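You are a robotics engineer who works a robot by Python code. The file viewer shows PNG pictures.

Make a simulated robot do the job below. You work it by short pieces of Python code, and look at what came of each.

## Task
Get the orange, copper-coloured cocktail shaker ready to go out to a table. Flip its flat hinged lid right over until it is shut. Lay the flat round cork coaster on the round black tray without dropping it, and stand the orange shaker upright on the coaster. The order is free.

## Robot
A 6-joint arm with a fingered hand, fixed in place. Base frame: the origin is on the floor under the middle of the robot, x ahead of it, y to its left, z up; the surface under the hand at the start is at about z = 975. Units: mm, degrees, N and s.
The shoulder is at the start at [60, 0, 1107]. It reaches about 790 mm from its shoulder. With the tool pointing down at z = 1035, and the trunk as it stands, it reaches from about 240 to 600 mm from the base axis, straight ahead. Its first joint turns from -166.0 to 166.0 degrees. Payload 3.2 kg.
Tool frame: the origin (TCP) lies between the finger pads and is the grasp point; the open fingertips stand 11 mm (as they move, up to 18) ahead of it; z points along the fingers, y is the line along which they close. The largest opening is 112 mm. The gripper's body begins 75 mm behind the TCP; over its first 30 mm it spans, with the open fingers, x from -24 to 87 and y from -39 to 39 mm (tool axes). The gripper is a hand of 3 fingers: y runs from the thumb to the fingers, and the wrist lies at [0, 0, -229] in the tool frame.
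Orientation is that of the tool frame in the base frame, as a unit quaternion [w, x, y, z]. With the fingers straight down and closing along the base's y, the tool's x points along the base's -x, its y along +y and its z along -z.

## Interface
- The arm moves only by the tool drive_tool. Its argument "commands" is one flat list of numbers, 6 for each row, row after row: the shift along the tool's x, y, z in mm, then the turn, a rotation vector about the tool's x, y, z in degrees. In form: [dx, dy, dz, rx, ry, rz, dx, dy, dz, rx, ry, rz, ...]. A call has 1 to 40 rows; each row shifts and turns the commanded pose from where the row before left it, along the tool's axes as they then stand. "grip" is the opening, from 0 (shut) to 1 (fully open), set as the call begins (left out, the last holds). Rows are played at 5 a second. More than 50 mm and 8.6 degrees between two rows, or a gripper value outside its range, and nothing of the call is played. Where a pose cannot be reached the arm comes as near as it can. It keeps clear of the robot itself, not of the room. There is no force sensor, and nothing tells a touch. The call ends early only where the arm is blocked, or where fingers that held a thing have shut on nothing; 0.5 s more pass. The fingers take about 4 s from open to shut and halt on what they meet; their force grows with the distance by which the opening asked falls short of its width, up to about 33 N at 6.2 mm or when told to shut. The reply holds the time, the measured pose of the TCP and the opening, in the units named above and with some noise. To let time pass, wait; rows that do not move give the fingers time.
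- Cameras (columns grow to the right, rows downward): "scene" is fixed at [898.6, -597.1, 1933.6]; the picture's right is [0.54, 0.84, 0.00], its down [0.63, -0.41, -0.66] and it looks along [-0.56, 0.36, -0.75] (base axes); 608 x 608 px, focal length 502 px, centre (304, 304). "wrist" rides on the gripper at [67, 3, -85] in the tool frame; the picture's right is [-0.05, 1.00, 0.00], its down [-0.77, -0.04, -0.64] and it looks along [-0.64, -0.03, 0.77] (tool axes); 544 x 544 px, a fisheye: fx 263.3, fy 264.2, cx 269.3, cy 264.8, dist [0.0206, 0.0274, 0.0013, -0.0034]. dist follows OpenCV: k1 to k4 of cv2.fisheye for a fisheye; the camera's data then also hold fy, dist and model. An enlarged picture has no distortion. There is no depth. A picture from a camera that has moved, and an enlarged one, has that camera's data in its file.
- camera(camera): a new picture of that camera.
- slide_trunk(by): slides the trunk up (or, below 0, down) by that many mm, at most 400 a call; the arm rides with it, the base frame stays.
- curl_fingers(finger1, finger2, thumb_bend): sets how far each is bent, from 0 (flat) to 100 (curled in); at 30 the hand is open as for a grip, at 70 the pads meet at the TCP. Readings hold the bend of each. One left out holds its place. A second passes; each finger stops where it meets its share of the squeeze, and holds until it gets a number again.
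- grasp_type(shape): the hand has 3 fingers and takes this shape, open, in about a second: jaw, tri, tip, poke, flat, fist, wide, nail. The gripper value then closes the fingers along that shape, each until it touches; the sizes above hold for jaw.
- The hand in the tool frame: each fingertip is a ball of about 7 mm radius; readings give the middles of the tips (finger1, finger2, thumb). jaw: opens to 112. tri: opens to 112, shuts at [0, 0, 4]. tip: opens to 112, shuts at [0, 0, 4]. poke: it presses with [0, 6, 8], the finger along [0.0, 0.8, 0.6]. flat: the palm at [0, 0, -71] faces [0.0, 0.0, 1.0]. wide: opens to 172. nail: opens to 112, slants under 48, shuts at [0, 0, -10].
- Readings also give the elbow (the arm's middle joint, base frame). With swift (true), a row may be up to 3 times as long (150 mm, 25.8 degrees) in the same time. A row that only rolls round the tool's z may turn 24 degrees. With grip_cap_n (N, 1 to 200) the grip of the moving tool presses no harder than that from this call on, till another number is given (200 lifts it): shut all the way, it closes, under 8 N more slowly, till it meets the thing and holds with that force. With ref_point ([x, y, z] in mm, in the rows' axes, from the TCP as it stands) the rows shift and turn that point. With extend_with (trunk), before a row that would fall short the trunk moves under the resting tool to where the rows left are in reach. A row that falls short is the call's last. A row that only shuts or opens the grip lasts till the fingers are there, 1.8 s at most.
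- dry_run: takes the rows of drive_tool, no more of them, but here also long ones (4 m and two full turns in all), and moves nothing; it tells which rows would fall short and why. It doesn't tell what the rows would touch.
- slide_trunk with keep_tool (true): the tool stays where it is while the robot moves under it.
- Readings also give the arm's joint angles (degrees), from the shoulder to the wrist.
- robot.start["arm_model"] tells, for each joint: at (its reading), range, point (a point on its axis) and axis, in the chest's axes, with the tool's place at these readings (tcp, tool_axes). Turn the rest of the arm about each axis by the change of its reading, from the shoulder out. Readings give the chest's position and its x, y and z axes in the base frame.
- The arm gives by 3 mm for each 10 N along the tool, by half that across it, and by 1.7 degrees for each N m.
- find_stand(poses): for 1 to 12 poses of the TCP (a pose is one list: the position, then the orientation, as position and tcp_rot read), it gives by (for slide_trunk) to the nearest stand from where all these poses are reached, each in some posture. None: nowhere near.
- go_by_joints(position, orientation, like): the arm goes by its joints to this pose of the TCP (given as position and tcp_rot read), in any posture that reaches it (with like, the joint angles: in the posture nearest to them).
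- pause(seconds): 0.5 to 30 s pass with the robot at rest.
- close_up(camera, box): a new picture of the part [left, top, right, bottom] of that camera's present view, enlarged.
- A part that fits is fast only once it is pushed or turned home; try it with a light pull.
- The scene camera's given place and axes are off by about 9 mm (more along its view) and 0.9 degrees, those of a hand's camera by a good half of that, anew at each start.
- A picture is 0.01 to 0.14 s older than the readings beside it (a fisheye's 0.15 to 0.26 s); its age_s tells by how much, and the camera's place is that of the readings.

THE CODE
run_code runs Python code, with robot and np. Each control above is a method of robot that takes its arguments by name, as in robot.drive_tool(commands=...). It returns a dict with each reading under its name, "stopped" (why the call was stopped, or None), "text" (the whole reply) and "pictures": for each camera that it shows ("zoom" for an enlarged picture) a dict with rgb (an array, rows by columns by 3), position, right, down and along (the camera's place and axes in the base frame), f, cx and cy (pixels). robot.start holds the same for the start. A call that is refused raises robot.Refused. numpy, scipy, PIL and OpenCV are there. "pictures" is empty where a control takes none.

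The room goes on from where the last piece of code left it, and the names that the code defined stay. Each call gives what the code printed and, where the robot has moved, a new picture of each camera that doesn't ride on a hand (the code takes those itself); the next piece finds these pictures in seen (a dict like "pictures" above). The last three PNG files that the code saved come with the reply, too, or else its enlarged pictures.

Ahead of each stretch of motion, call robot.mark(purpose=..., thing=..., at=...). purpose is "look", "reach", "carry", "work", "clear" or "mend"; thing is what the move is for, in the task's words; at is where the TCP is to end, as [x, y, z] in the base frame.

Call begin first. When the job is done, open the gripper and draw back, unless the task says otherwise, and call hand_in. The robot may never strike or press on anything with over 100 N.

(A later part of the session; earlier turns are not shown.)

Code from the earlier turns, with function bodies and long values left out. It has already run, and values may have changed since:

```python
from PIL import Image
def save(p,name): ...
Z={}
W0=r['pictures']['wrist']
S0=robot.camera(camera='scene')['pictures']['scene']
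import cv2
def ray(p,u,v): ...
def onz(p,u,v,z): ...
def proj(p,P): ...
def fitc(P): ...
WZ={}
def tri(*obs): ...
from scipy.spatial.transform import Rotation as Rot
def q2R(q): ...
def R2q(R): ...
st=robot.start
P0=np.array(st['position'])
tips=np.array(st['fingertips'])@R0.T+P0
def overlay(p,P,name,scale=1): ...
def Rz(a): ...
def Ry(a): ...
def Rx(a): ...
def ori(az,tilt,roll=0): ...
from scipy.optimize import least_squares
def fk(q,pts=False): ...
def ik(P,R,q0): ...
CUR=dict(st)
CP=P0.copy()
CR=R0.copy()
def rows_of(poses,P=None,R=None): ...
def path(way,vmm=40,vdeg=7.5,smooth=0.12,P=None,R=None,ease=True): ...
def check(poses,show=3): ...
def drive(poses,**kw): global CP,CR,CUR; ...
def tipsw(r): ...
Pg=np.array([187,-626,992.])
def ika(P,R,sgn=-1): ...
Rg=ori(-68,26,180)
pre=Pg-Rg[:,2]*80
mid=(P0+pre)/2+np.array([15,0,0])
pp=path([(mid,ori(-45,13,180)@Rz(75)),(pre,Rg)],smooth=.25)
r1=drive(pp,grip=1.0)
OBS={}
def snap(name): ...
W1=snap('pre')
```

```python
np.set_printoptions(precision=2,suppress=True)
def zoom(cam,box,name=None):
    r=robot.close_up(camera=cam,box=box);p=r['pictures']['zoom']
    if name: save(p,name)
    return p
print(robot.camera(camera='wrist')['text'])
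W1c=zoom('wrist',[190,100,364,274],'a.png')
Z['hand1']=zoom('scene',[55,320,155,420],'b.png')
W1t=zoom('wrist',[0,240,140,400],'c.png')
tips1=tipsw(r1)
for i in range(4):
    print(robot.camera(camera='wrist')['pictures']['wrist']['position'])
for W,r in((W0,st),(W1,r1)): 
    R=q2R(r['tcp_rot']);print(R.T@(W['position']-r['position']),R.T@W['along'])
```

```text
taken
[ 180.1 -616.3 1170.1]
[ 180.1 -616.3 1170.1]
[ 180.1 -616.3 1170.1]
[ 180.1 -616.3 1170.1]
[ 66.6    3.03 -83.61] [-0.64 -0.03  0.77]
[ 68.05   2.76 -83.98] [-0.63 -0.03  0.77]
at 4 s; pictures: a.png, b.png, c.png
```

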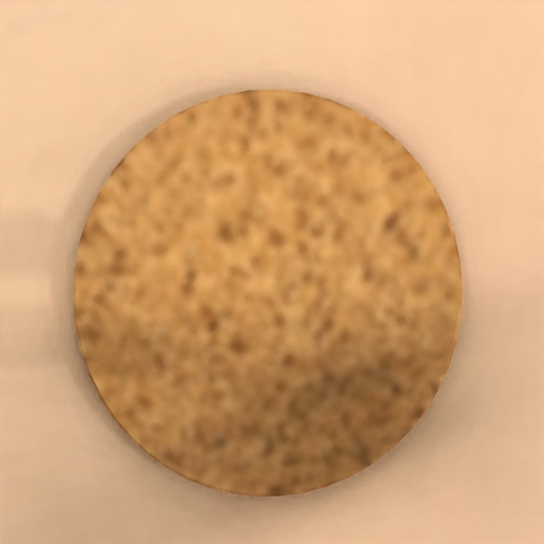

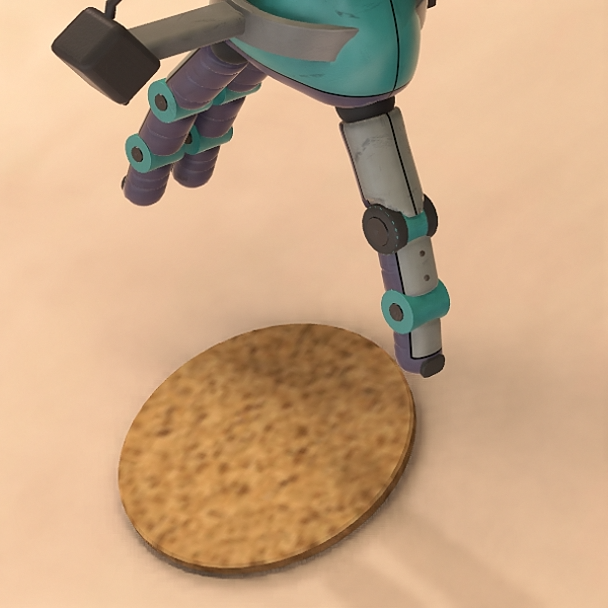

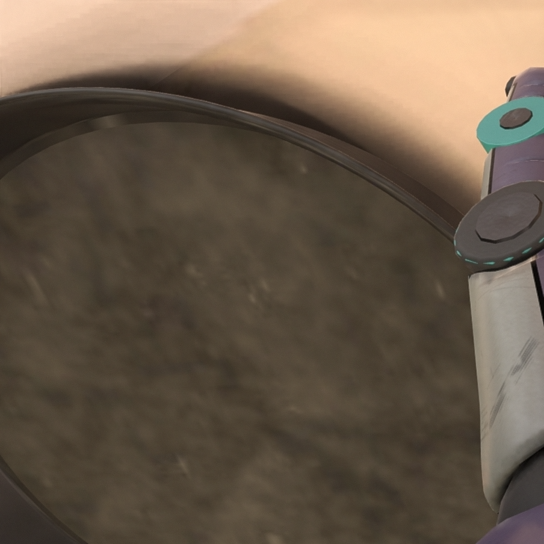

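```python
from scipy.ndimage import map_coordinates, gaussian_filter
def refine(p,pts,ch=2,n=40,rng=4,keep=None):
    (cx,cy),(a,b),an=cv2.fitEllipse(np.array(pts,np.float32));an=np.radians(an)
    im=gaussian_filter(p['rgb'][:,:,ch].astype(float),.8);out=[]
    M=np.array([[np.cos(an),-np.sin(an)],[np.sin(an),np.cos(an)]])
    for t in np.linspace(0,2*np.pi,n,endpoint=False):
        x=np.array([cx,cy])+M@[a/2*np.cos(t),b/2*np.sin(t)];nn=M@[b*np.cos(t),a*np.sin(t)];nn/=np.linalg.norm(nn)
        if keep and not keep(x,nn): continue
        s=np.arange(-rng,rng+.01,.1);v=map_coordinates(im,[x[1]+s*nn[1],x[0]+s*nn[0]],order=3)
        out.append(x+nn*s[np.argmax(np.gradient(v))])
    return np.array(out)
cS=[(149,320),(180,245),(250,192),(335,171),(410,195),(444,260),(420,330),(350,392),(260,416),(185,395)]
cW0=[(121,210),(135,178),(170,171),(230,194),(300,243),(355,310),(377,365),(365,394),(330,405),(270,385),(200,338),(145,272)]
cW1=refine(W1c,[(75,295),(130,152),(268,90),(405,150),(462,295),(400,441),(268,496),(130,438)])
tS=refine(Z['tray'],[(45,290),(100,160),(200,90),(320,67),(450,105),(530,180),(558,275),(520,390),(420,475),(290,505),(150,468),(75,395)],ch=0,keep=lambda x,n:x[1]<370 and not 300<x[0]<420)
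tS=np.r_[tS,[(290,505),(200,490),(380,491)]]
tW=refine(WZ['tray'],[(96,255),(120,170),(180,123),(250,111),(350,135),(440,200),(495,280),(508,350),(480,435),(420,478),(350,489),(170,412),(120,340)],ch=0,keep=lambda x,n:not(200<x[0]<300 and x[1]>400) and not (x[0]>340 and x[1]<270))
rS=[(77,235),(100,182),(170,155),(240,175),(290,220),(305,270),(280,320),(210,340),(140,322),(95,283)]
rW=[(95,236),(112,205),(145,188),(180,184),(220,193),(245,222),(232,254),(200,272),(160,278),(115,265)]
bS=[(43,435),(60,472),(95,499),(140,510),(180,501),(205,478)];bW=[(91,78),(100,57),(120,42),(148,37),(175,44),(191,60)]
def corr(p,d):
    B=np.stack([p['right'],p['down'],p['along']],1);B2=B@Rot.from_rotvec(np.radians(d[3:6])).as_matrix()
    q=dict(p);q['position']=p['position']+B@d[:3];q['right'],q['down'],q['along']=B2.T;return q
circ={'coaster':([185,-627,981,50],[('s',Z['coaster'],cS,1.5),('w0',WZ['coaster'],cW0,1.5),('w1',W1c,cW1,1.5)]),
 'tray':([368,-325,1000,175],[('s',Z['tray'],tS,2),('w0',WZ['tray'],tW,2)]),
 'rim':([555,-65,1118,44],[('s',Z['shaker'],rS,2),('w0',WZ['shaker'],rW,2)]),
 'base':([555,-65,975,37],[('s',Z['shaker'],bS,2),('w0',WZ['shaker'],bW,2)])}
known=[('s',Z['hand'],tips[2],(137,478),4),('s',Z['hand'],tips[1],(481,363),4),('s',Z['hand'],tips[0],(443,332),5),
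 ('s',Z['hand1'],tips1[0],(143,187),3),('s',Z['hand1'],tips1[1],(192,168),3),('s',Z['hand1'],tips1[2],(418,353),3),
 ('w0',WZ['thumb'],tips[2],(283,290),15),('w0',WZ['fing'],tips[0],(250,225),15),('w0',WZ['fing'],tips[1],(175,402),15)]
pnts={'sp1':([360,-240,980],[('s',Z['tray'],(399,212),2),('w0',WZ['tray'],(409,325),2)]),
 'sp2':([300,-435,980],[('s',Z['tray'],(122,274),2),('w0',WZ['tray'],(174,267),2)])}
def BA(verbose=True):
    global DS,DW,DV,SOL
    views=sorted({o[0] for c in list(circ.values())+list(pnts.values()) for o in c[1]}-{'s'})
    x0=np.r_[np.zeros(12+6*len(views)),np.concatenate([c[0] for c in circ.values()]),np.concatenate([c[0] for c in pnts.values()])]
    def unpack(x):
        dv={v:x[12+6*i:18+6*i] for i,v in enumerate(views)};k=12+6*len(views);S={}
        for n in circ: S[n]=x[k:k+4];k+=4
        for n in pnts: S[n]=x[k:k+3];k+=3
        return x[:6],x[6:12],dv,S
    def f(x):
        ds,dw,dv,S=unpack(x)
        cam=lambda v,p:corr(p,ds if v=='s' else dw+dv[v])
        res=[ds/[9,9,14,.9,.9,.9],dw/[4,4,5,.5,.5,.5]]+[d/[.5,.5,.5,.08,.08,.08] for d in dv.values()]
        for n,(_,obs) in circ.items():
            c=S[n]
            for v,p,uv,s in obs:
                q=cam(v,p);uv=np.array(uv,float)
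                d=q['along']+np.outer((uv[:,0]-q['cx'])/q['f'],q['right'])+np.outer((uv[:,1]-q['cy'])/q['f'],q['down'])
                t=(c[2]-q['position'][2])/d[:,2];X=q['position']+d*t[:,None]
                res.append((np.linalg.norm(X[:,:2]-c[:2],axis=1)-c[3])*q['f']/t/s)
        for v,p,X,uv,s in known: res.append((proj(cam(v,p),X)[0]-uv)/s)
        for n,(_,obs) in pnts.items():
            for v,p,uv,s in obs: res.append((proj(cam(v,p),S[n])[0]-uv)/s)
        res.append((S['rim'][:2]-S['base'][:2])/.5)
        for g in extra: res.append(np.atleast_1d(g(S)))
        return np.concatenate(res)
    s=least_squares(f,x0,loss='soft_l1',f_scale=1.5);DS,DW,DV,SOL=unpack(s.x)
    sd=unpack(np.sqrt(np.diag(np.linalg.inv(s.jac.T@s.jac))))
    print('rms',np.sqrt((s.fun**2).mean()),'DS',DS,'DW',DW,sd[1])
    for n in SOL: print(n,SOL[n],sd[3][n])
extra=[]
BA()
q=corr(Z['coaster'],DS);c=SOL['coaster']
th=np.linspace(0,2*np.pi,36)
def circle(c,z=None,R=None): 
    R=c[3] if R is None else R
    return np.c_[c[0]+R*np.cos(th),c[1]+R*np.sin(th),np.full(len(th),c[2] if z is None else z)]
for d in (0,4,5,6,7): print(d,proj(q,circle(c,c[2]-d))[:,1].max())
print(Z['coaster']['rgb'][408:434,258:266].mean(1).round().astype(int).tolist())
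Image.fromarray(Z['coaster']['rgb'][300:450,220:460]).resize((960,600),Image.BICUBIC).save('a.png')
```

```text
rms 0.4241022162558647 DS [ 1.08  0.2  12.57  0.14  1.25 -0.21] DW [-0.26 -0.93 -3.3  -0.23 -0.43 -0.23] [0.98 0.93 0.9  0.25 0.16 0.19]
coaster [ 184.97 -626.87  988.36   49.36] [0.86 0.59 1.14 0.19]
tray [ 364.99 -328.26 1005.52  174.35] [0.87 0.61 1.53 0.47]
rim [ 551.27  -67.97 1120.68   43.54] [1.42 1.22 1.83 0.28]
base [551.42 -68.06 982.86  36.45] [1.49 1.28 2.76 0.69]
sp1 [ 355.46 -243.88  986.69] [1.56 1.32 2.74]
sp2 [ 295.24 -433.52  987.56] [1.38 1.21 2.33]
0 415.2459873802664
4 421.1138679971902
5 422.5755798298149
6 424.03519737451705
7 425.49272512900467
[[187, 135, 78], [187, 134, 79], [186, 134, 80], [181, 131, 78], [175, 125, 74], [174, 126, 76], [179, 132, 85], [153, 111, 70], [102, 66, 33], [86, 53, 25], [95, 63, 36], [96, 64, 36], [98, 67, 40], [97, 70, 47], [91, 69, 51], [86, 68, 52], [91, 72, 57], [96, 75, 58], [114, 90, 69], [150, 122, 96], [164, 133, 104], [167, 135, 105], [171, 138, 107], [174, 141, 110], [178, 145, 113], [182, 148, 115]]
at 4 s; pictures: a.png
```

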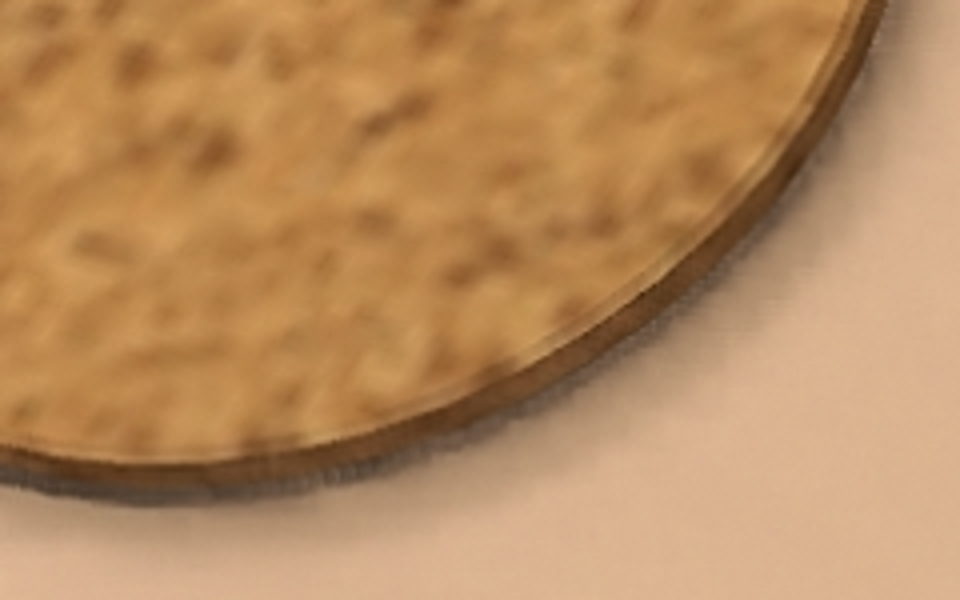

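```python
ft=np.array(CUR['fingertips'])
Rg2=ori(-68,25,180)@Rz(-5.0)
print((Rg2@(ft[1]-ft[2])), Rg2@np.array([-10.4,111.7,.4]))
midt=np.array([-5.2,-.25,6.5])
Pg2=np.array([185,-626.9,990.5])-Rg2@midt
print(Pg2,(ft@Rg2.T+Pg2))
pp=path([(Pg2+np.array([-2,5,20]),Rg2),(Pg2,Rg2)],vmm=18)
check(pp)
```

```text
[-115.96  -47.55   -0.14] [-104.16  -41.66   -0.63]
[ 185.93 -628.65  998.59] [[ 136.22 -666.01 1000.65]
 [ 126.8  -650.13  991.7 ]
 [ 242.76 -602.58  991.84]]
0 [ 174.81 -596.33 1059.63] [  81.29   49.51    0.     49.57 -155.2   -65.45  -88.58] 0.0
3 [ 182.13 -618.27 1026.66] [  80.81   59.61    0.     36.39 -154.41  -69.97  -89.64] 0.0
6 [ 185.93 -628.65  998.59] [  80.57   65.9     0.     29.48 -154.31  -70.89  -89.85] 0.0
every row is in reach
fingertips at the last pose, as now bent (base frame): [[136.0, -665.0, 1000.0], [128.0, -649.0, 991.0], [244.0, -601.0, 992.0]]
at 4 s; pictures: scene
```

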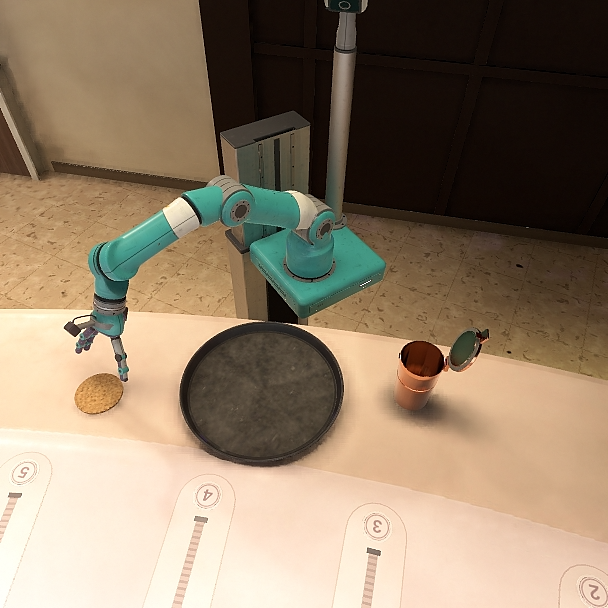

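```python
Rg2=ori(-69,26,180)@Rz(-5.0)
Pg2=np.array([185,-626.9,990.0])-Rg2@midt
pp=path([(Pg2+np.array([-2,5,20]),Rg2),(Pg2,Rg2)],vmm=16)
robot.mark(purpose='reach',thing='cork coaster',at=[float(x) for x in Pg2])
r2=drive(pp)
W2=snap('down');W2c=zoom('wrist',[100,90,440,430],'a.png')
Z['hand2']=zoom('scene',[50,335,150,435],'b.png')
tips2=tipsw(r2)
print(proj(corr(Z['hand2'],DS),tips2))
```

```text
stopped None t 6.1 pos [185.8, -627.2, 996.3] err [-0.05  1.33 -1.82] roterr [0.21, 0.06, 0.04] w 112.0 bend [30.0, 30.0, 30.0] q [80.5, 62.5, 0.0, 37.3, -156.2, -64.3, -91.5]
 tips [[10.1, 61.2, 4.9], [-10.4, 62.2, 5.3], [0.0, -62.7, 4.9]] world [[135.5, -663.7, 998.4], [126.4, -647.8, 989.1], [243.1, -602.2, 989.7]]
[[139.42 282.66]
 [184.86 258.35]
 [422.85 437.71]]
at 6 s; pictures: scene, a.png, b.png
```

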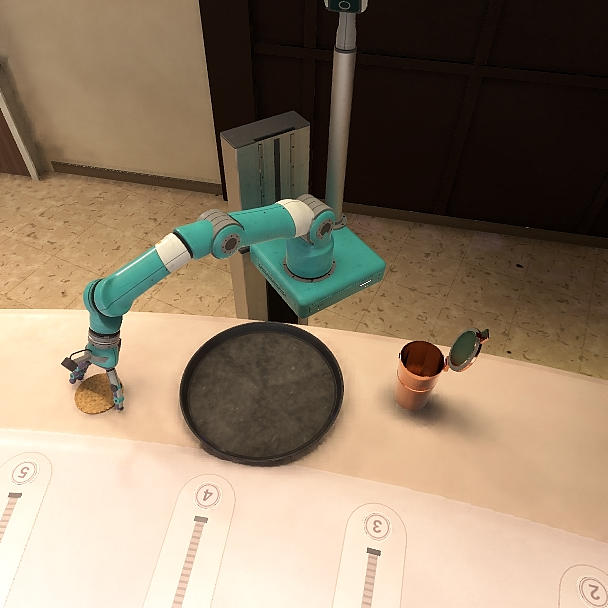

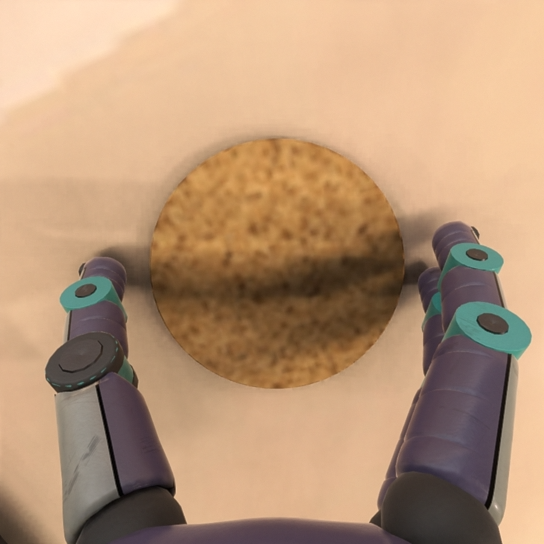

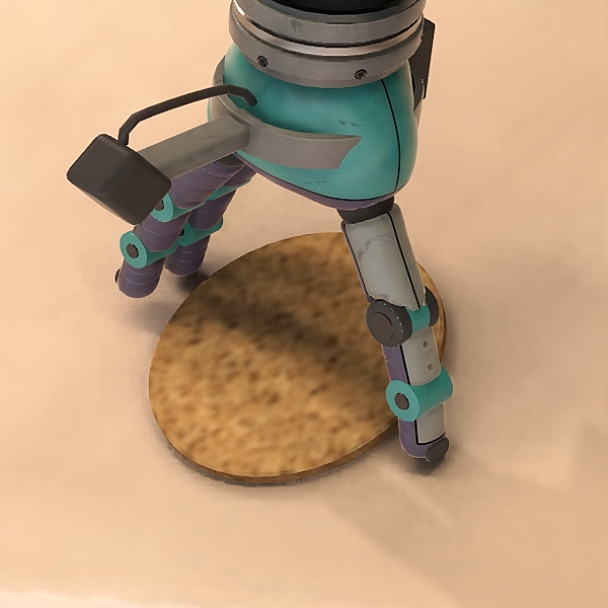

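```python
W2d=zoom('wrist',[150,130,400,380],'a.png')
e0=proj(corr(W2d,DW),circle(SOL['coaster']))
cW2=refine(W2d,e0[:-1],rng=7)
circ['coaster'][1].append(('w2',W2d,cW2,1.5))
known+= [('s',Z['hand2'],tips2[0],(138,279),3),('s',Z['hand2'],tips2[1],(183,257),3),('s',Z['hand2'],tips2[2],(422,439),3)]
BA();print(DV)
for W,r in((W0,st),(W1,r1),(W2,r2)): 
    R=q2R(r['tcp_rot']);print(R.T@(W['position']-r['position']))
print(CR.T@(W2['position']-CP),Rg.T@(W1['position']-pre))
for z in (984,986,988,990): print(z,[fitc([onz(corr(p,DW),u,v,z) for u,v in c]) for p,c in ((W1c,cW1),(W2d,cW2))])
zoom('wrist',[110,215,200,305],'b.png');zoom('wrist',[350,205,440,295],'c.png');
```

```text
rms 0.6312616755934354 DS [ 0.96  0.53 12.88  0.16  1.25 -0.23] DW [-0.51 -1.11 -3.12 -0.3  -0.46 -0.12] [0.94 0.78 0.87 0.22 0.16 0.17]
coaster [ 184.56 -626.83  987.57   49.42] [0.79 0.45 1.02 0.17]
tray [ 365.06 -328.23 1005.54  174.3 ] [0.83 0.58 1.47 0.44]
rim [ 551.45  -68.45 1121.24   43.52] [1.35 1.15 1.72 0.28]
base [551.61 -68.53 983.64  36.41] [1.41 1.22 2.62 0.69]
sp1 [ 355.6  -243.94  986.88] [1.54 1.31 2.69]
sp2 [ 295.16 -433.45  987.3 ] [1.36 1.19 2.31]
{'w0': array([ 0.22, -0.25, -0.11,  0.02,  0.  , -0.01]), 'w1': array([ 0.38,  0.22,  0.25, -0.02,  0.03,  0.01]), 'w2': array([-0.82,  0.01, -0.16, -0.  , -0.04, -0.  ])}
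[ 66.6    3.03 -83.61]
[ 68.05   2.76 -83.98]
[ 68.04   4.21 -85.34]
[ 66.07   3.97 -84.31] [ 67.67   2.76 -85.15]
984 [(array([ 185.23, -627.18]), np.float64(50.44164731845839), np.float64(0.5170401894590952)), (array([ 183.43, -626.49]), np.float64(50.83589631391403), np.float64(2.0220597643747382))]
986 [(array([ 185.19, -627.09]), np.float64(49.90754568284326), np.float64(0.5115655068277434)), (array([ 183.65, -626.88]), np.float64(50.00021699470937), np.float64(1.9888196004363934))]
988 [(array([ 185.14, -626.99]), np.float64(49.3734440472388), np.float64(0.5060908241865292)), (array([ 183.87, -627.27]), np.float64(49.16453767551234), np.float64(1.955579436504216))]
990 [(array([ 185.1 , -626.89]), np.float64(48.83934241163581), np.float64(0.5006161415406751)), (array([ 184.09, -627.66]), np.float64(48.328858356307684), np.float64(1.9223392725672426))]
at 6 s; pictures: a.png, b.png, c.png
```

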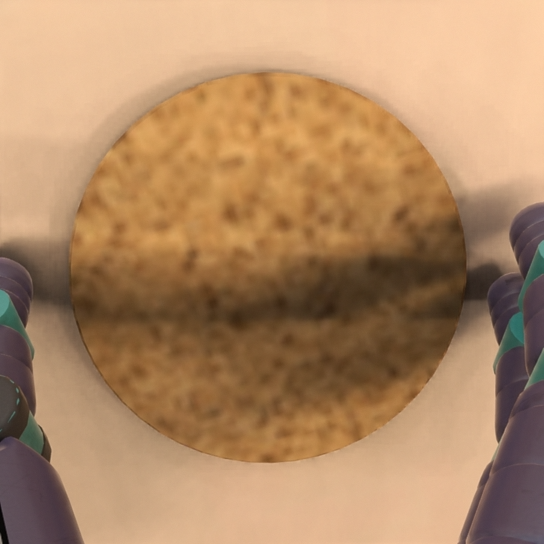

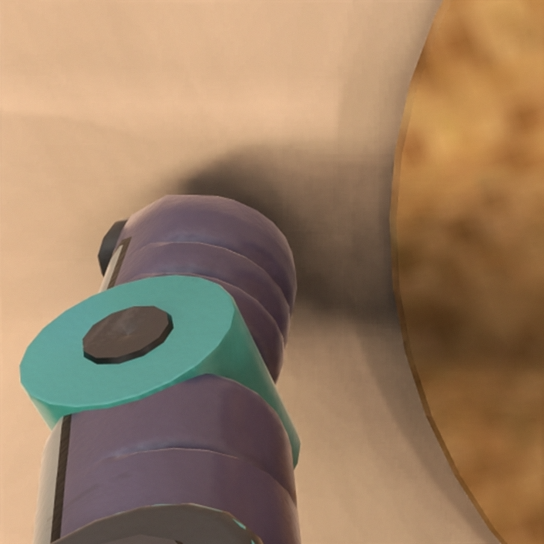

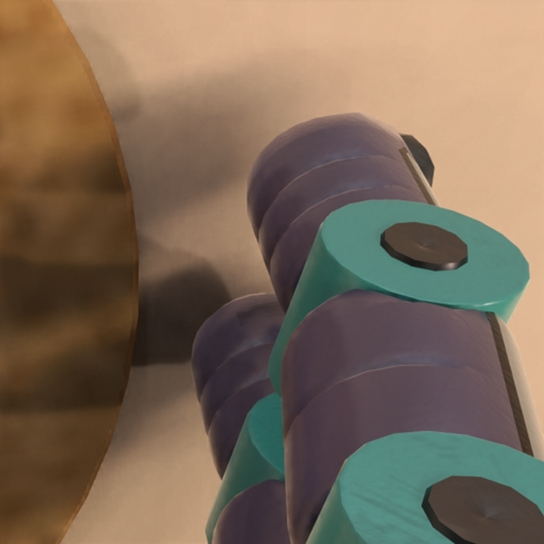

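```python
def coaster_in_cam(box=[150,130,400,380],name=None,guess=None):
    p=zoom('wrist',box,name)
    a=p['rgb'].astype(float);s=(a[...,0]-a[...,2])/(a[...,0]+a[...,2]+1)
    p2=dict(p);p2['rgb']=np.dstack([-s*255]*3)
    return p,p2
def edge_sat(p,guess,rng=12):
    a=p['rgb'].astype(float);s=(a[...,0]-a[...,2])/(a[...,0]+a[...,2]+1)
    p2=dict(p);p2['rgb']=np.dstack([-s*255]*3)
    e=refine(p2,guess,rng=rng);return refine(p2,e,rng=4)
eA=edge_sat(W2d,cW2);print(cv2.fitEllipse(eA.astype(np.float32)))
robot.mark(purpose='reach',thing='cork coaster',at=[float(x) for x in CP-[0,0,4]])
r3=drive([(CP-[0,0,2],CR),(CP-[0,0,4],CR)])
W3d=zoom('wrist',[150,130,400,380],'a.png');eB=edge_sat(W3d,eA);print(cv2.fitEllipse(eB.astype(np.float32)),W3d['position']-W2d['position'])
zoom('wrist',[110,215,200,305],'b.png');zoom('wrist',[350,205,440,295],'c.png');
```

```text
((266.93316650390625, 267.1282958984375), (390.0773010253906, 398.1033935546875), 80.09552001953125)
stopped None t 6.6 pos [185.3, -628.5, 994.3] err [-0.55  0.03  0.18] roterr [0.21, 0.06, 0.04] w 112.0 bend [30.0, 30.0, 30.0] q [80.5, 62.7, 0.0, 37.4, -156.3, -63.9, -91.7]
 tips [[10.1, 61.2, 4.9], [-10.4, 62.2, 5.3], [0.6, -63.8, 3.3]] world [[135.0, -665.0, 996.4], [125.9, -649.1, 987.1], [243.6, -602.8, 989.4]]
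((268.8366394042969, 269.32568359375), (394.2825927734375, 402.86419677734375), 79.1502914428711) [ 1.4  0.7 -2.8]
at 7 s; pictures: scene, a.png, b.png, c.png
```

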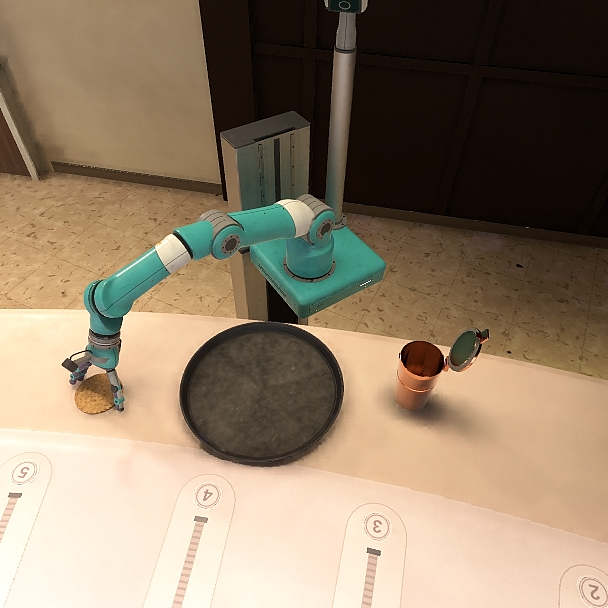

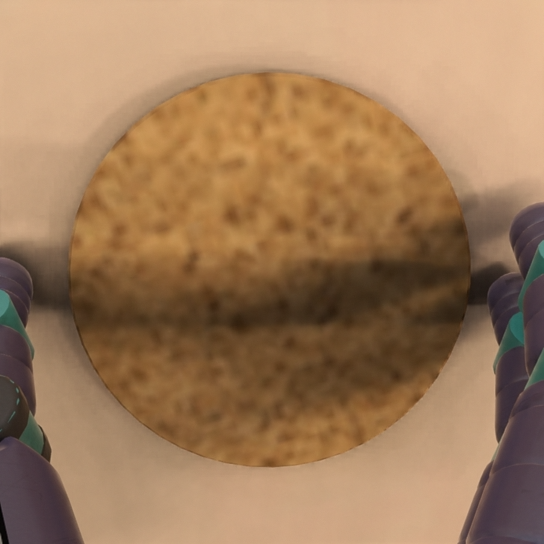

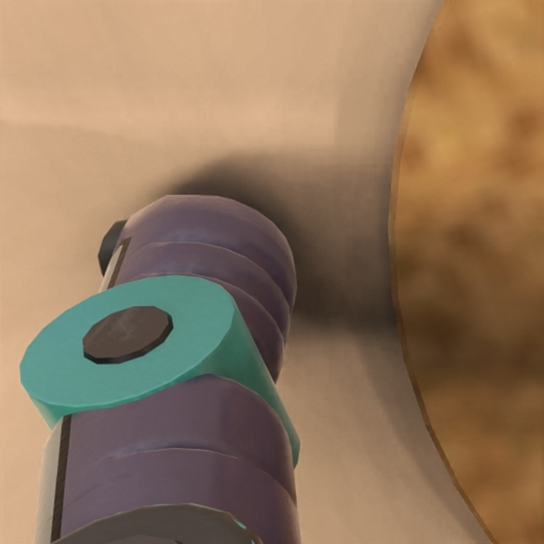

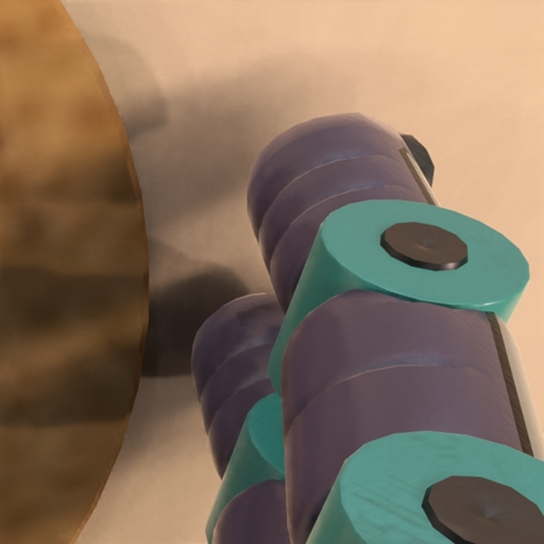

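```python
rr=robot.pause(seconds=0.5);CUR=rr;print(rr['text'])
W3e=zoom('wrist',[150,130,400,380],'a.png');eB=edge_sat(W3e,eA);print(cv2.fitEllipse(eB.astype(np.float32)),W3e['position']-W2d['position'])
zoom('wrist',[110,215,200,305],'b.png');zoom('wrist',[350,205,440,295],'c.png');
for r in (r1,r2,r3,rr): 
    CUR=r;print(fk(r['joint angles'])[0],r['position'],r['chest position'],r['elbow'],r['trunk travel left (down, up)'])
```

```text
t: 7.1
position: [185.2, -628.5, 993.9]
tcp_rot: [0.134, 0.826, -0.516, 0.181]
width: 112.0
shape: jaw
bend: [30.0, 30.0, 30.0]
fingertips: [[10.1, 61.2, 4.9], [-9.8, 63.2, 4.3], [0.6, -63.8, 3.3]]
joint angles: [80.5, 62.7, 0.0, 37.5, -156.3, -63.8, -91.7]
elbow: [107.2, -274.3, 1212.4]
trunk travel left (down, up): [-590.0, 0.0]
chest position: [-0.1, 0.7, 1106.7]
chest axes: [[1.0, 0.0, 0.0001], [0.0, 1.0, 0.0], [-0.0001, 0.0, 1.0]]
((267.41644287109375, 269.01763916015625), (399.4153747558594, 407.76885986328125), 79.33158111572266) [ 1.2  0.7 -3.2]
[ 174.55 -591.94 1064.85] [173.7, -592.6, 1064.8] [-0.0, 0.7, 1106.6] [94.9, -241.5, 1280.3] [-590.0, 0.0]
[ 185.88 -626.39  996.71] [185.8, -627.2, 996.3] [-0.1, 0.7, 1106.6] [104.0, -271.8, 1214.2] [-590.0, 0.0]
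[ 185.95 -626.81  994.52] [185.3, -628.5, 994.3] [-0.1, 0.7, 1106.7] [107.2, -272.1, 1213.2] [-590.0, 0.0]
[ 186.02 -626.72  994.04] [185.2, -628.5, 993.9] [-0.1, 0.7, 1106.7] [107.2, -274.3, 1212.4] [-590.0, 0.0]
at 7 s; pictures: scene, a.png, b.png, c.png
```

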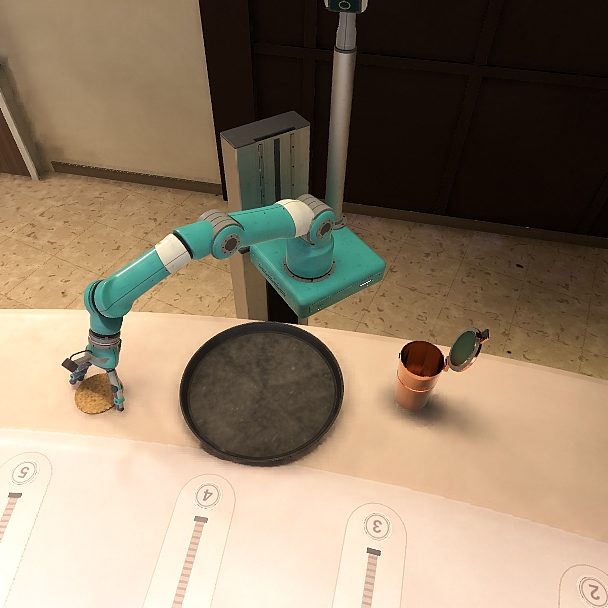

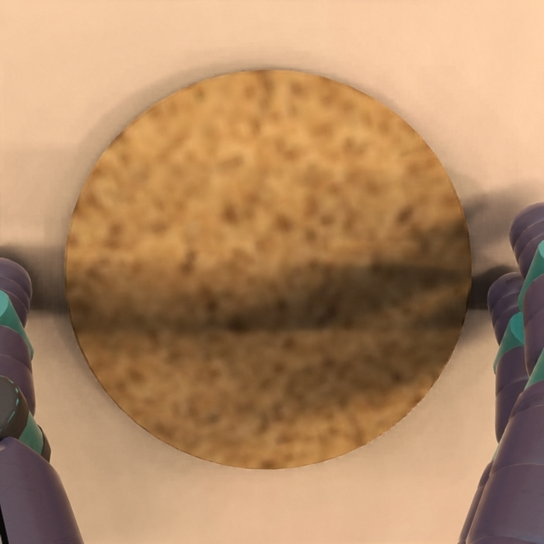

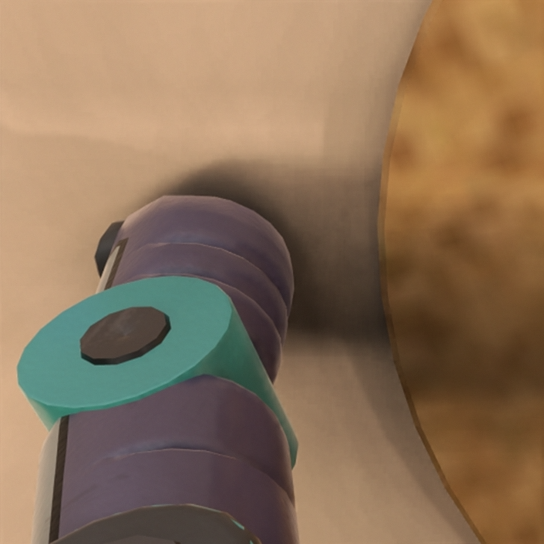

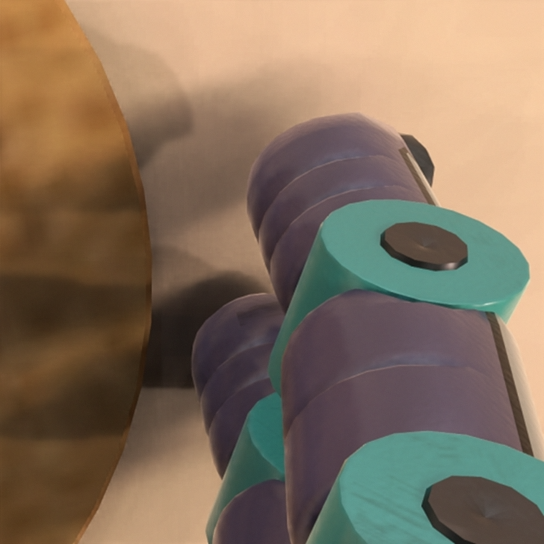

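```python
robot.mark(purpose='reach',thing='cork coaster',at=[float(x) for x in CP+[0,0,1.8]])
r4=drive([(CP+[0,0,z],CR) for z in (.6,1.2,1.8,1.8,1.8,1.8,1.8)],grip=0.83,grip_cap_n=8)
W4d=zoom('wrist',[110,90,440,420],'a.png')
a=zoom('wrist',[120,215,210,305]);b=zoom('wrist',[335,205,425,295])
Image.fromarray(np.hstack([a['rgb'],b['rgb']])).save('b.png')
Z['hand4']=zoom('scene',[50,335,150,435],'c.png')
```

```text
stopped None t 9.7 pos [187.7, -628.2, 996.0] err [1.85 0.33 0.08] roterr [0.21, 0.06, 0.04] w 90.6 bend [39.0, 36.0, 38.0] q [80.4, 63.3, 0.0, 35.8, -156.0, -65.1, -91.0]
 tips [[10.4, 49.9, 5.4], [-9.7, 54.4, 4.4], [-0.3, -54.7, 2.7]] world [[147.8, -660.3, 997.4], [135.5, -645.6, 989.7], [237.3, -605.5, 991.6]]
at 10 s; pictures: scene, a.png, b.png, c.png
```

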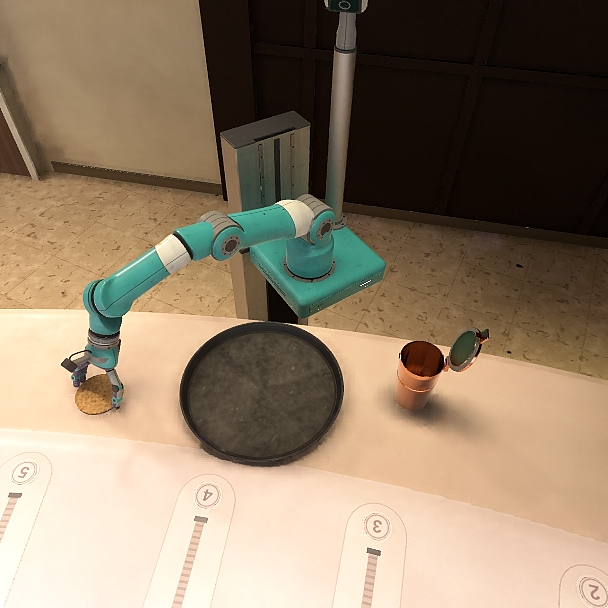

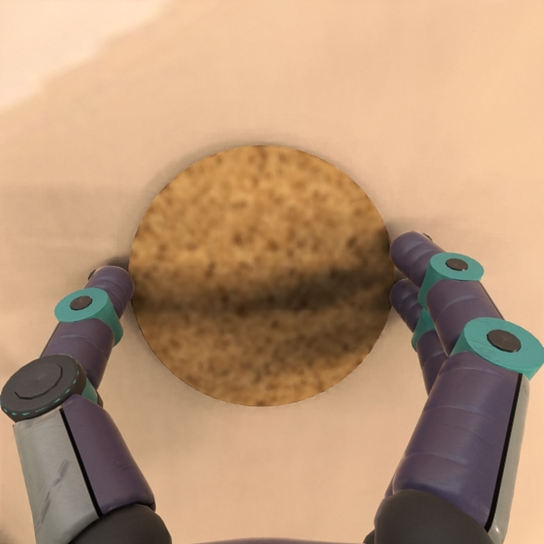

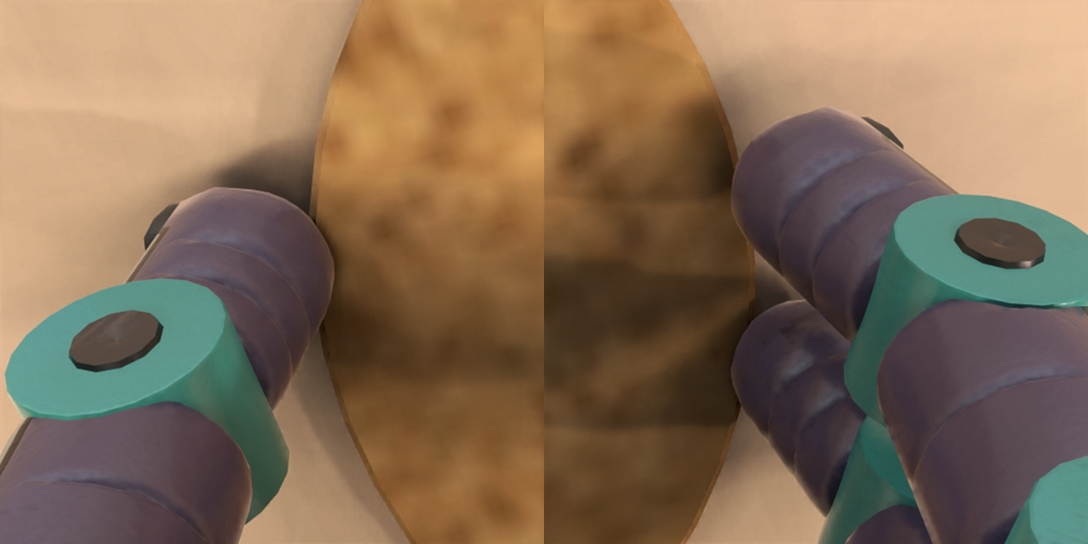

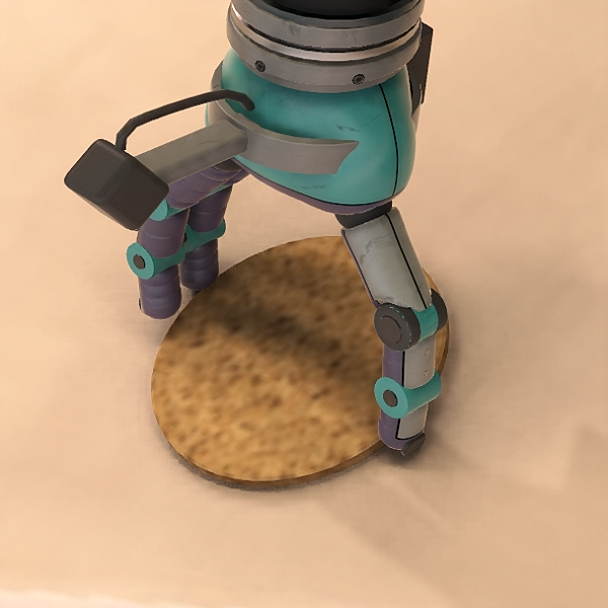

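```python
T=CP+[0,0,-2.6]
robot.mark(purpose='mend',thing='cork coaster',at=[float(x) for x in T])
r5=drive([(CP+[0,0,-1],CR),(T,CR),(T,CR)],grip=0.94)
r5=drive([(T,CR)]*4,grip=0.84,grip_cap_n=8)
def grip_view():
    p=zoom('wrist',[110,90,440,420],'a.png')
    a=zoom('wrist',[120,215,210,305]);b=zoom('wrist',[335,205,425,295])
    Image.fromarray(np.hstack([a['rgb'],b['rgb']])).save('b.png');return p
W5d=grip_view()
Z['hand5']=zoom('scene',[50,335,150,435],'c.png')
```

```text
stopped None t 11.7 pos [186.4, -627.7, 995.9] err [0.55 0.83 2.58] roterr [0.19, 0.04, 0.13] w 106.2 bend [32.0, 32.0, 32.0] q [80.5, 63.0, 0.0, 36.9, -156.1, -64.1, -91.5]
 tips [[10.3, 59.7, 3.9], [-10.4, 60.0, 3.8], [0.6, -62.2, 2.9]] world [[137.3, -663.2, 998.9], [128.7, -646.7, 990.0], [243.2, -602.6, 991.4]]
stopped None t 13.6 pos [186.2, -628.7, 994.4] err [ 0.35 -0.17  1.08] roterr [0.25, 0.14, 0.15] w 89.6 bend [40.0, 36.0, 38.0] q [80.5, 62.9, 0.0, 37.0, -156.1, -64.1, -91.6]
 tips [[10.3, 48.3, 5.7], [-9.9, 55.5, 4.2], [-0.1, -53.7, 3.9]] world [[147.7, -660.1, 995.4], [132.8, -646.3, 988.1], [235.2, -607.1, 989.1]]
at 14 s; pictures: scene, a.png, b.png, c.png
```

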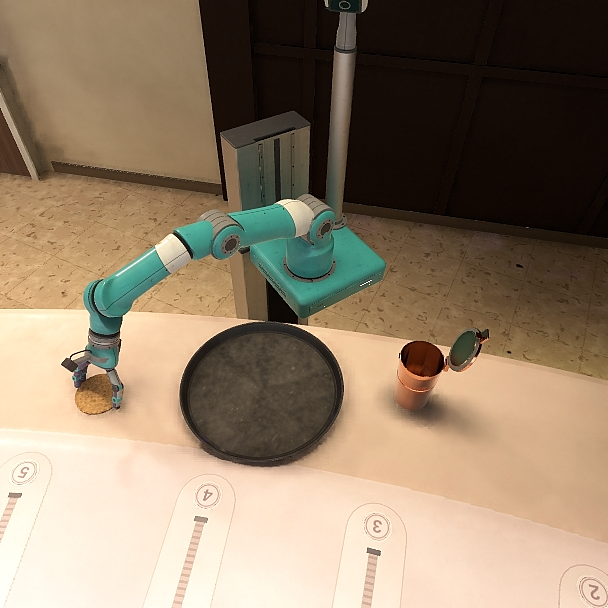

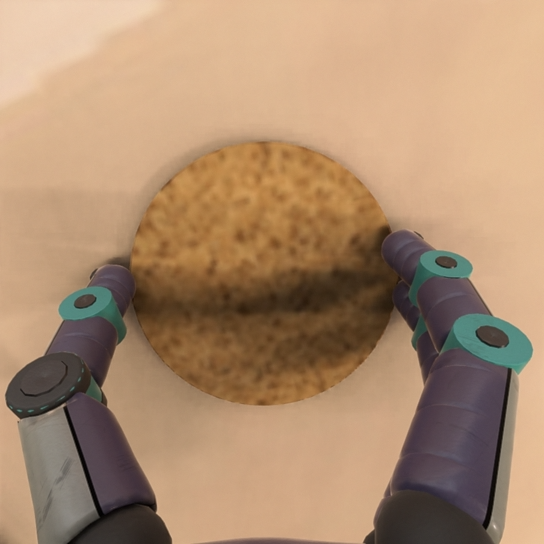

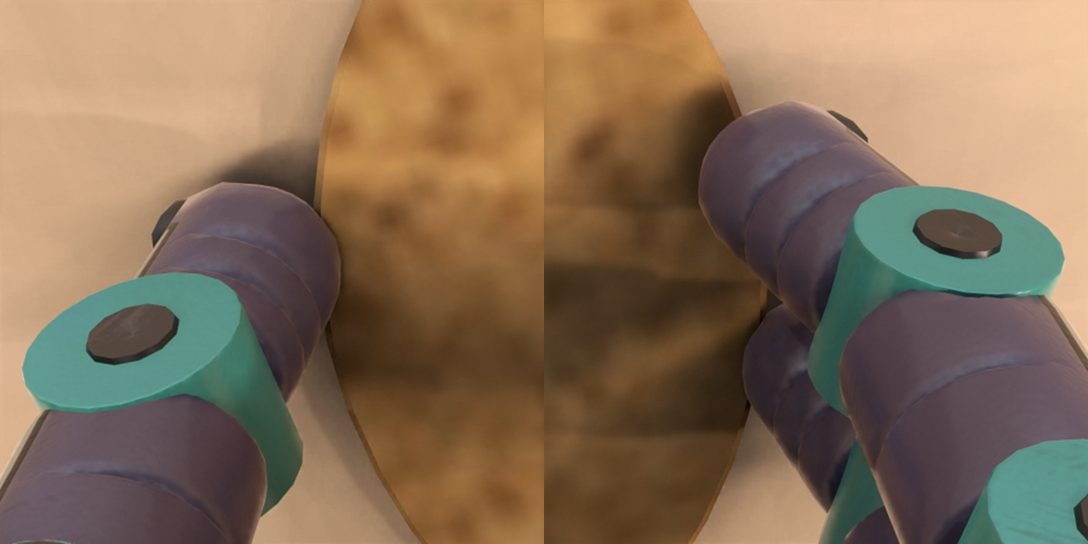

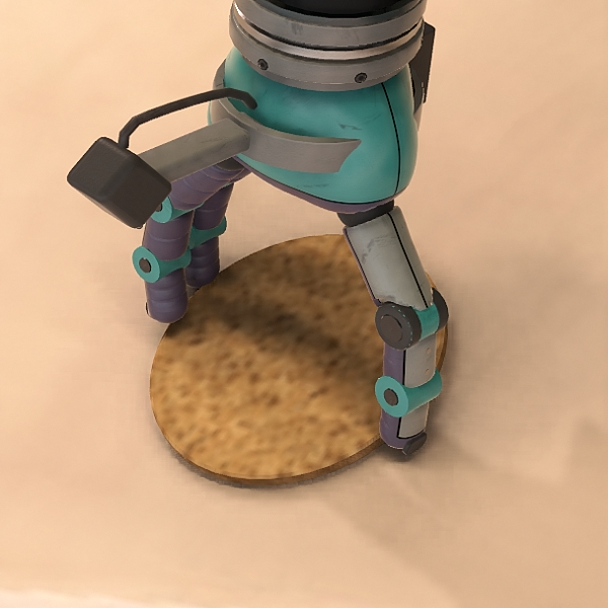

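```python
B1=np.stack([W1['right'],W1['down'],W1['along']],1)
BT=q2R(r1['tcp_rot']).T@B1; CT=np.array([67.2,3.2,-84.7])
def toolcam(p):
    q=dict(p);q['position']=CT;q['right'],q['down'],q['along']=BT.T;return corr(q,DW)
def coaster_tool(p,R=49.6):
    a=gaussian_filter(p['rgb'].astype(float),(.7,.7,0));s=(a[...,0]-a[...,2])/(a[...,0]+a[...,2]+1)
    m=(s>.27).astype(np.uint8);m=cv2.morphologyEx(m,cv2.MORPH_OPEN,np.ones((5,5)))
    c=max(cv2.findContours(m,cv2.RETR_EXTERNAL,cv2.CHAIN_APPROX_NONE)[0],key=cv2.contourArea)[:,0][::4].astype(float)
    q=toolcam(p);d=q['along']+np.outer((c[:,0]-q['cx'])/q['f'],q['right'])+np.outer((c[:,1]-q['cy'])/q['f'],q['down'])
    n0=CR.T@[0,0,1]
    def f(x):
        t=((x[:3]-q['position'])@n0)/(d@n0);X=q['position']+d*t[:,None];return np.linalg.norm(X-x[:3],axis=1)-R
    s=least_squares(f,[0,0,5.],loss='cauchy',f_scale=.2)
    return s.x,'height over TCP %.2f'%(s.x@n0),'res %.2f'%np.median(np.abs(s.fun))
for p in (W2d,W3d,W3e,W4d,W5d): print(coaster_tool(p))
print(np.array([[-10,55,4.2],[0,-54,3.3],[10,48,5]])@(CR.T@[0,0,1]))
```

```text
(array([-5.9 ,  0.84,  8.89]), 'height over TCP -10.54', 'res 0.06')
(array([-5.5 ,  1.25,  7.32]), 'height over TCP -8.93', 'res 0.06')
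(array([-4.62,  0.94,  6.15]), 'height over TCP -7.51', 'res 0.07')
(array([-5.82, -0.89,  7.59]), 'height over TCP -9.39', 'res 0.10')
(array([-4.72, -0.06,  7.38]), 'height over TCP -8.70', 'res 0.11')
[-6.04 -5.03  1.71]
at 14 s; pictures: none, as the robot has not moved
```

```python
up=np.array([-.05,.25,1.])
robot.mark(purpose='carry',thing='cork coaster',at=[float(x) for x in CP+up*8])
r6=drive([(CP+up*z,CR) for z in (2,5,8,8,8)])
W6d=grip_view();print(coaster_tool(W6d))
Z['hand6']=zoom('scene',[50,335,150,435],'c.png')
```

```text
stopped None t 14.9 pos [186.7, -626.5, 1001.1] err [ 1.25  0.03 -0.22] roterr [0.12, 0.12, 0.02] w 92.7 bend [36.0, 37.0, 38.0] q [80.4, 62.1, 0.0, 37.2, -156.1, -64.8, -91.2]
 tips [[9.9, 54.0, 4.8], [-10.0, 54.3, 3.7], [0.1, -55.6, 3.3]] world [[142.7, -659.7, 1003.1], [134.3, -643.4, 995.4], [237.4, -604.0, 996.2]]
(array([-6.98, -1.64, 11.91]), 'height over TCP -13.82', 'res 0.09')
at 15 s; pictures: scene, a.png, b.png, c.png
```

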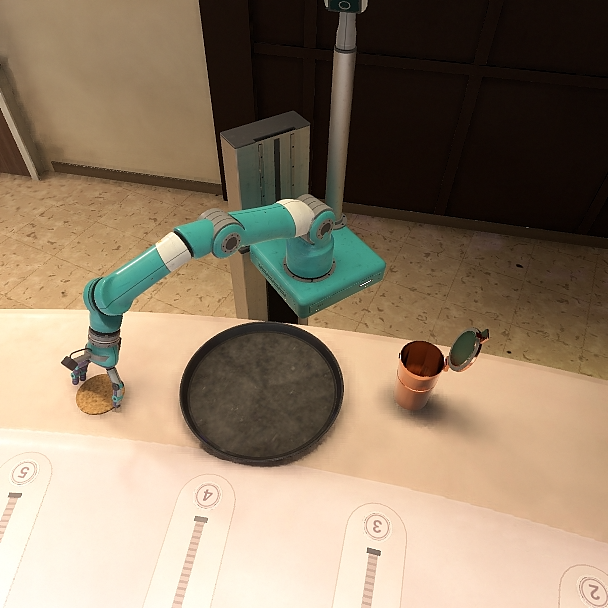

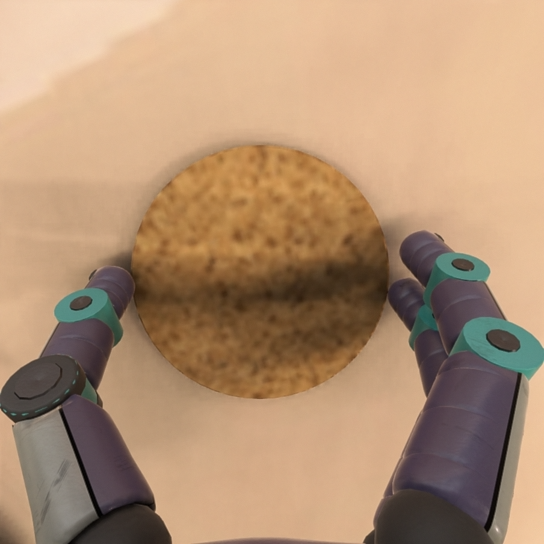

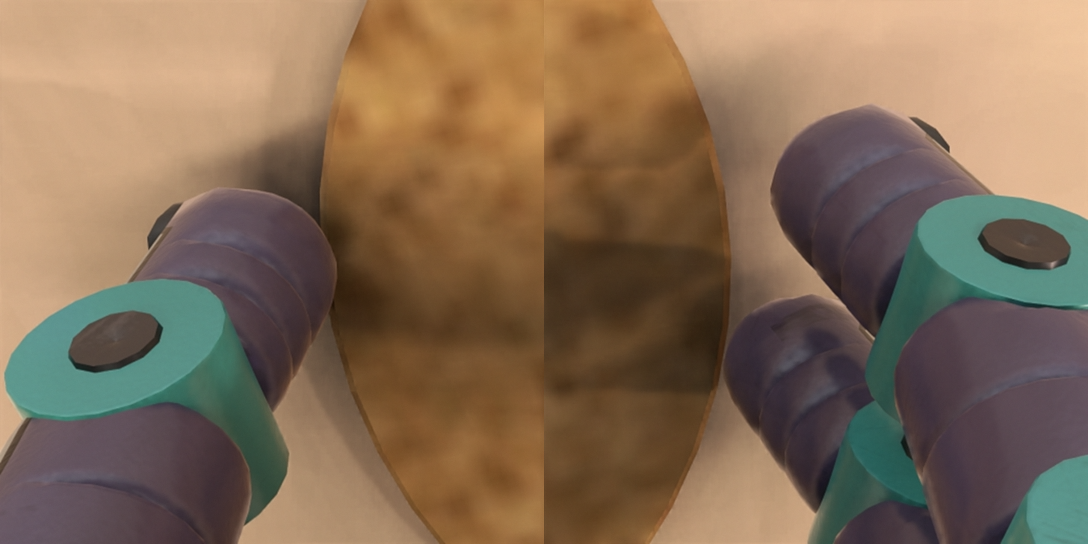

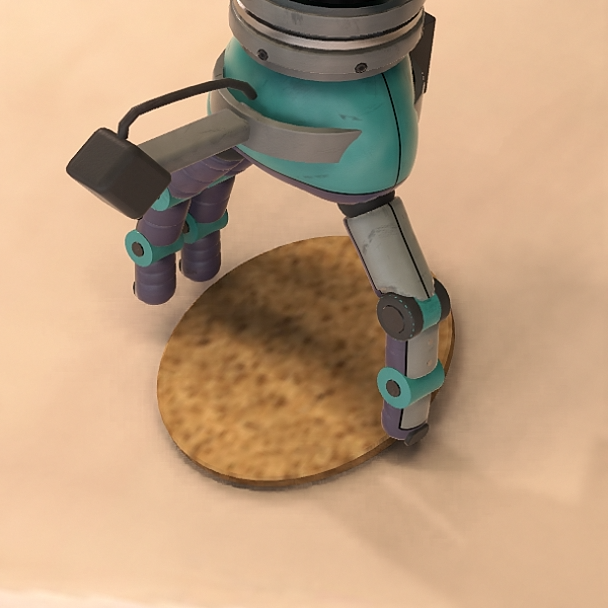

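```python
cc=CP+CR@coaster_tool(W6d)[0];print(cc)
S=corr(S0,DS)
for u,v in [(0,309),(75,310),(150,313),(230,318),(330,329)]: print(onz(S,u,v,980))
midt=np.array([-5,0,3.8])
A=np.array([cc[0],cc[1],988.0]);Bq=np.array([112,-515,987.2])
PA=A-CR@midt
drag=[]
w=np.r_[.3,.6,np.ones(9),.6,.3];u=np.cumsum(w)/w.sum()
for s in u:
    R=ori(-69,26*(1-s),180)@Rz(-5);drag.append((A+(Bq-A)*s-R@midt,R))
print(PA);check([(PA,CR)]+drag,2)
```

```text
[ 185.99 -625.09  987.51]
[-184.24 -751.32  980.  ]
[ -82.91 -599.02  980.  ]
[  24.94 -448.59  980.  ]
[ 144.73 -291.32  980.  ]
[ 304.94 -105.39  980.  ]
[ 187.4  -627.56  993.6 ]
0 [ 187.4  -627.56  993.6 ] [  80.29   63.11    0.     36.73 -156.55  -64.16  -91.26] 0.0
2 [ 181.31 -618.58  993.42] [  80.6    61.99    0.     38.29 -156.33  -66.23  -90.67] 0.0
4 [ 167.77 -598.61  993.  ] [  81.3    59.9     0.     41.12 -155.75  -71.1   -89.24] 0.0
6 [ 154.22 -578.62  992.54] [  81.99   58.22    0.     43.42 -155.09  -76.15  -87.72] 0.0
8 [ 140.66 -558.61  992.05] [  82.69   56.85    0.     45.43 -154.4   -81.22  -86.17] 0.0
10 [ 127.09 -538.56  991.53] [  83.39   55.71    0.     47.34 -153.73  -86.18  -84.62] 0.0
12 [ 116.23 -522.51  991.08] [  83.95   54.91    0.     48.87 -153.22  -90.02  -83.41] 0.0
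13 [ 114.19 -519.49  991.  ] [  84.05   54.78    0.     49.16 -153.13  -90.73  -83.19] 0.0
every row is in reach
fingertips at the last pose, as now bent (base frame): [[71.0, -551.0, 985.0], [62.0, -533.0, 986.0], [165.0, -494.0, 988.0]]
at 15 s; pictures: scene
```

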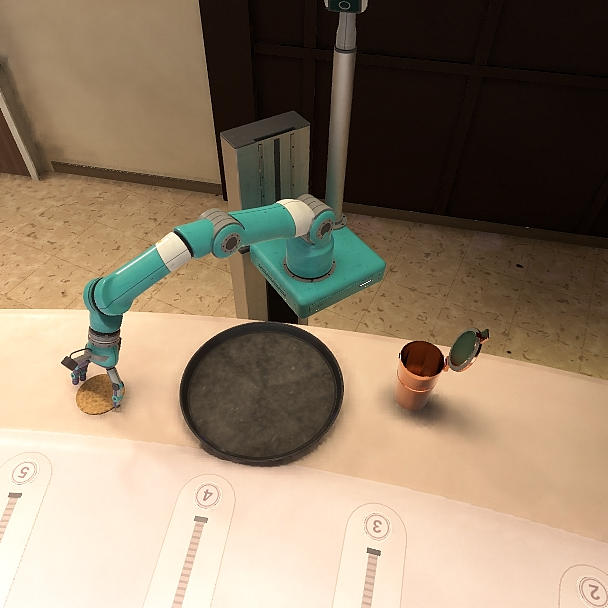

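```python
PA=PA+[0,-.5,0]
robot.mark(purpose='mend',thing='cork coaster',at=[float(x) for x in PA])
r7=drive([(CP,CR),(CP,CR),((CP+PA)/2,CR),(PA,CR)],grip=0.94)
r7=robot.curl_fingers(finger1=32,finger2=43,thumb_bend=43);CUR=r7;print(r7['text'])
W7d=grip_view();print(coaster_tool(W7d))
```

```text
stopped None t 16.4 pos [188.0, -628.1, 994.1] err [ 0.6  -0.04  0.5 ] roterr [0.12, 0.12, 0.02] w 104.7 bend [32.0, 32.0, 33.0] q [80.3, 62.7, 0.0, 37.5, -156.3, -63.7, -91.6]
 tips [[10.3, 58.7, 4.7], [-9.8, 59.9, 3.3], [-0.2, -61.0, 2.5]] world [[140.0, -663.6, 996.5], [130.6, -647.4, 989.0], [243.3, -602.7, 989.6]]
t: 17.3
position: [187.8, -628.2, 994.1]
tcp_rot: [0.135, 0.826, -0.516, 0.181]
width: 106.0
shape: fingers
bend: [32.0, 32.0, 33.0]
fingertips: [[10.3, 58.7, 4.7], [-9.8, 59.9, 3.3], [-0.2, -61.0, 2.5]]
joint angles: [80.3, 62.7, 0.0, 37.6, -156.4, -63.7, -91.6]
elbow: [106.5, -272.3, 1211.3]
trunk travel left (down, up): [-590.0, 0.0]
chest position: [-0.3, 0.9, 1106.6]
chest axes: [[1.0, -0.0001, 0.0003], [0.0001, 1.0, -0.0003], [-0.0003, 0.0003, 1.0]]
(array([-5.08, -1.55,  6.1 ]), 'height over TCP -7.76', 'res 0.09')
at 17 s; pictures: scene, a.png, b.png
```

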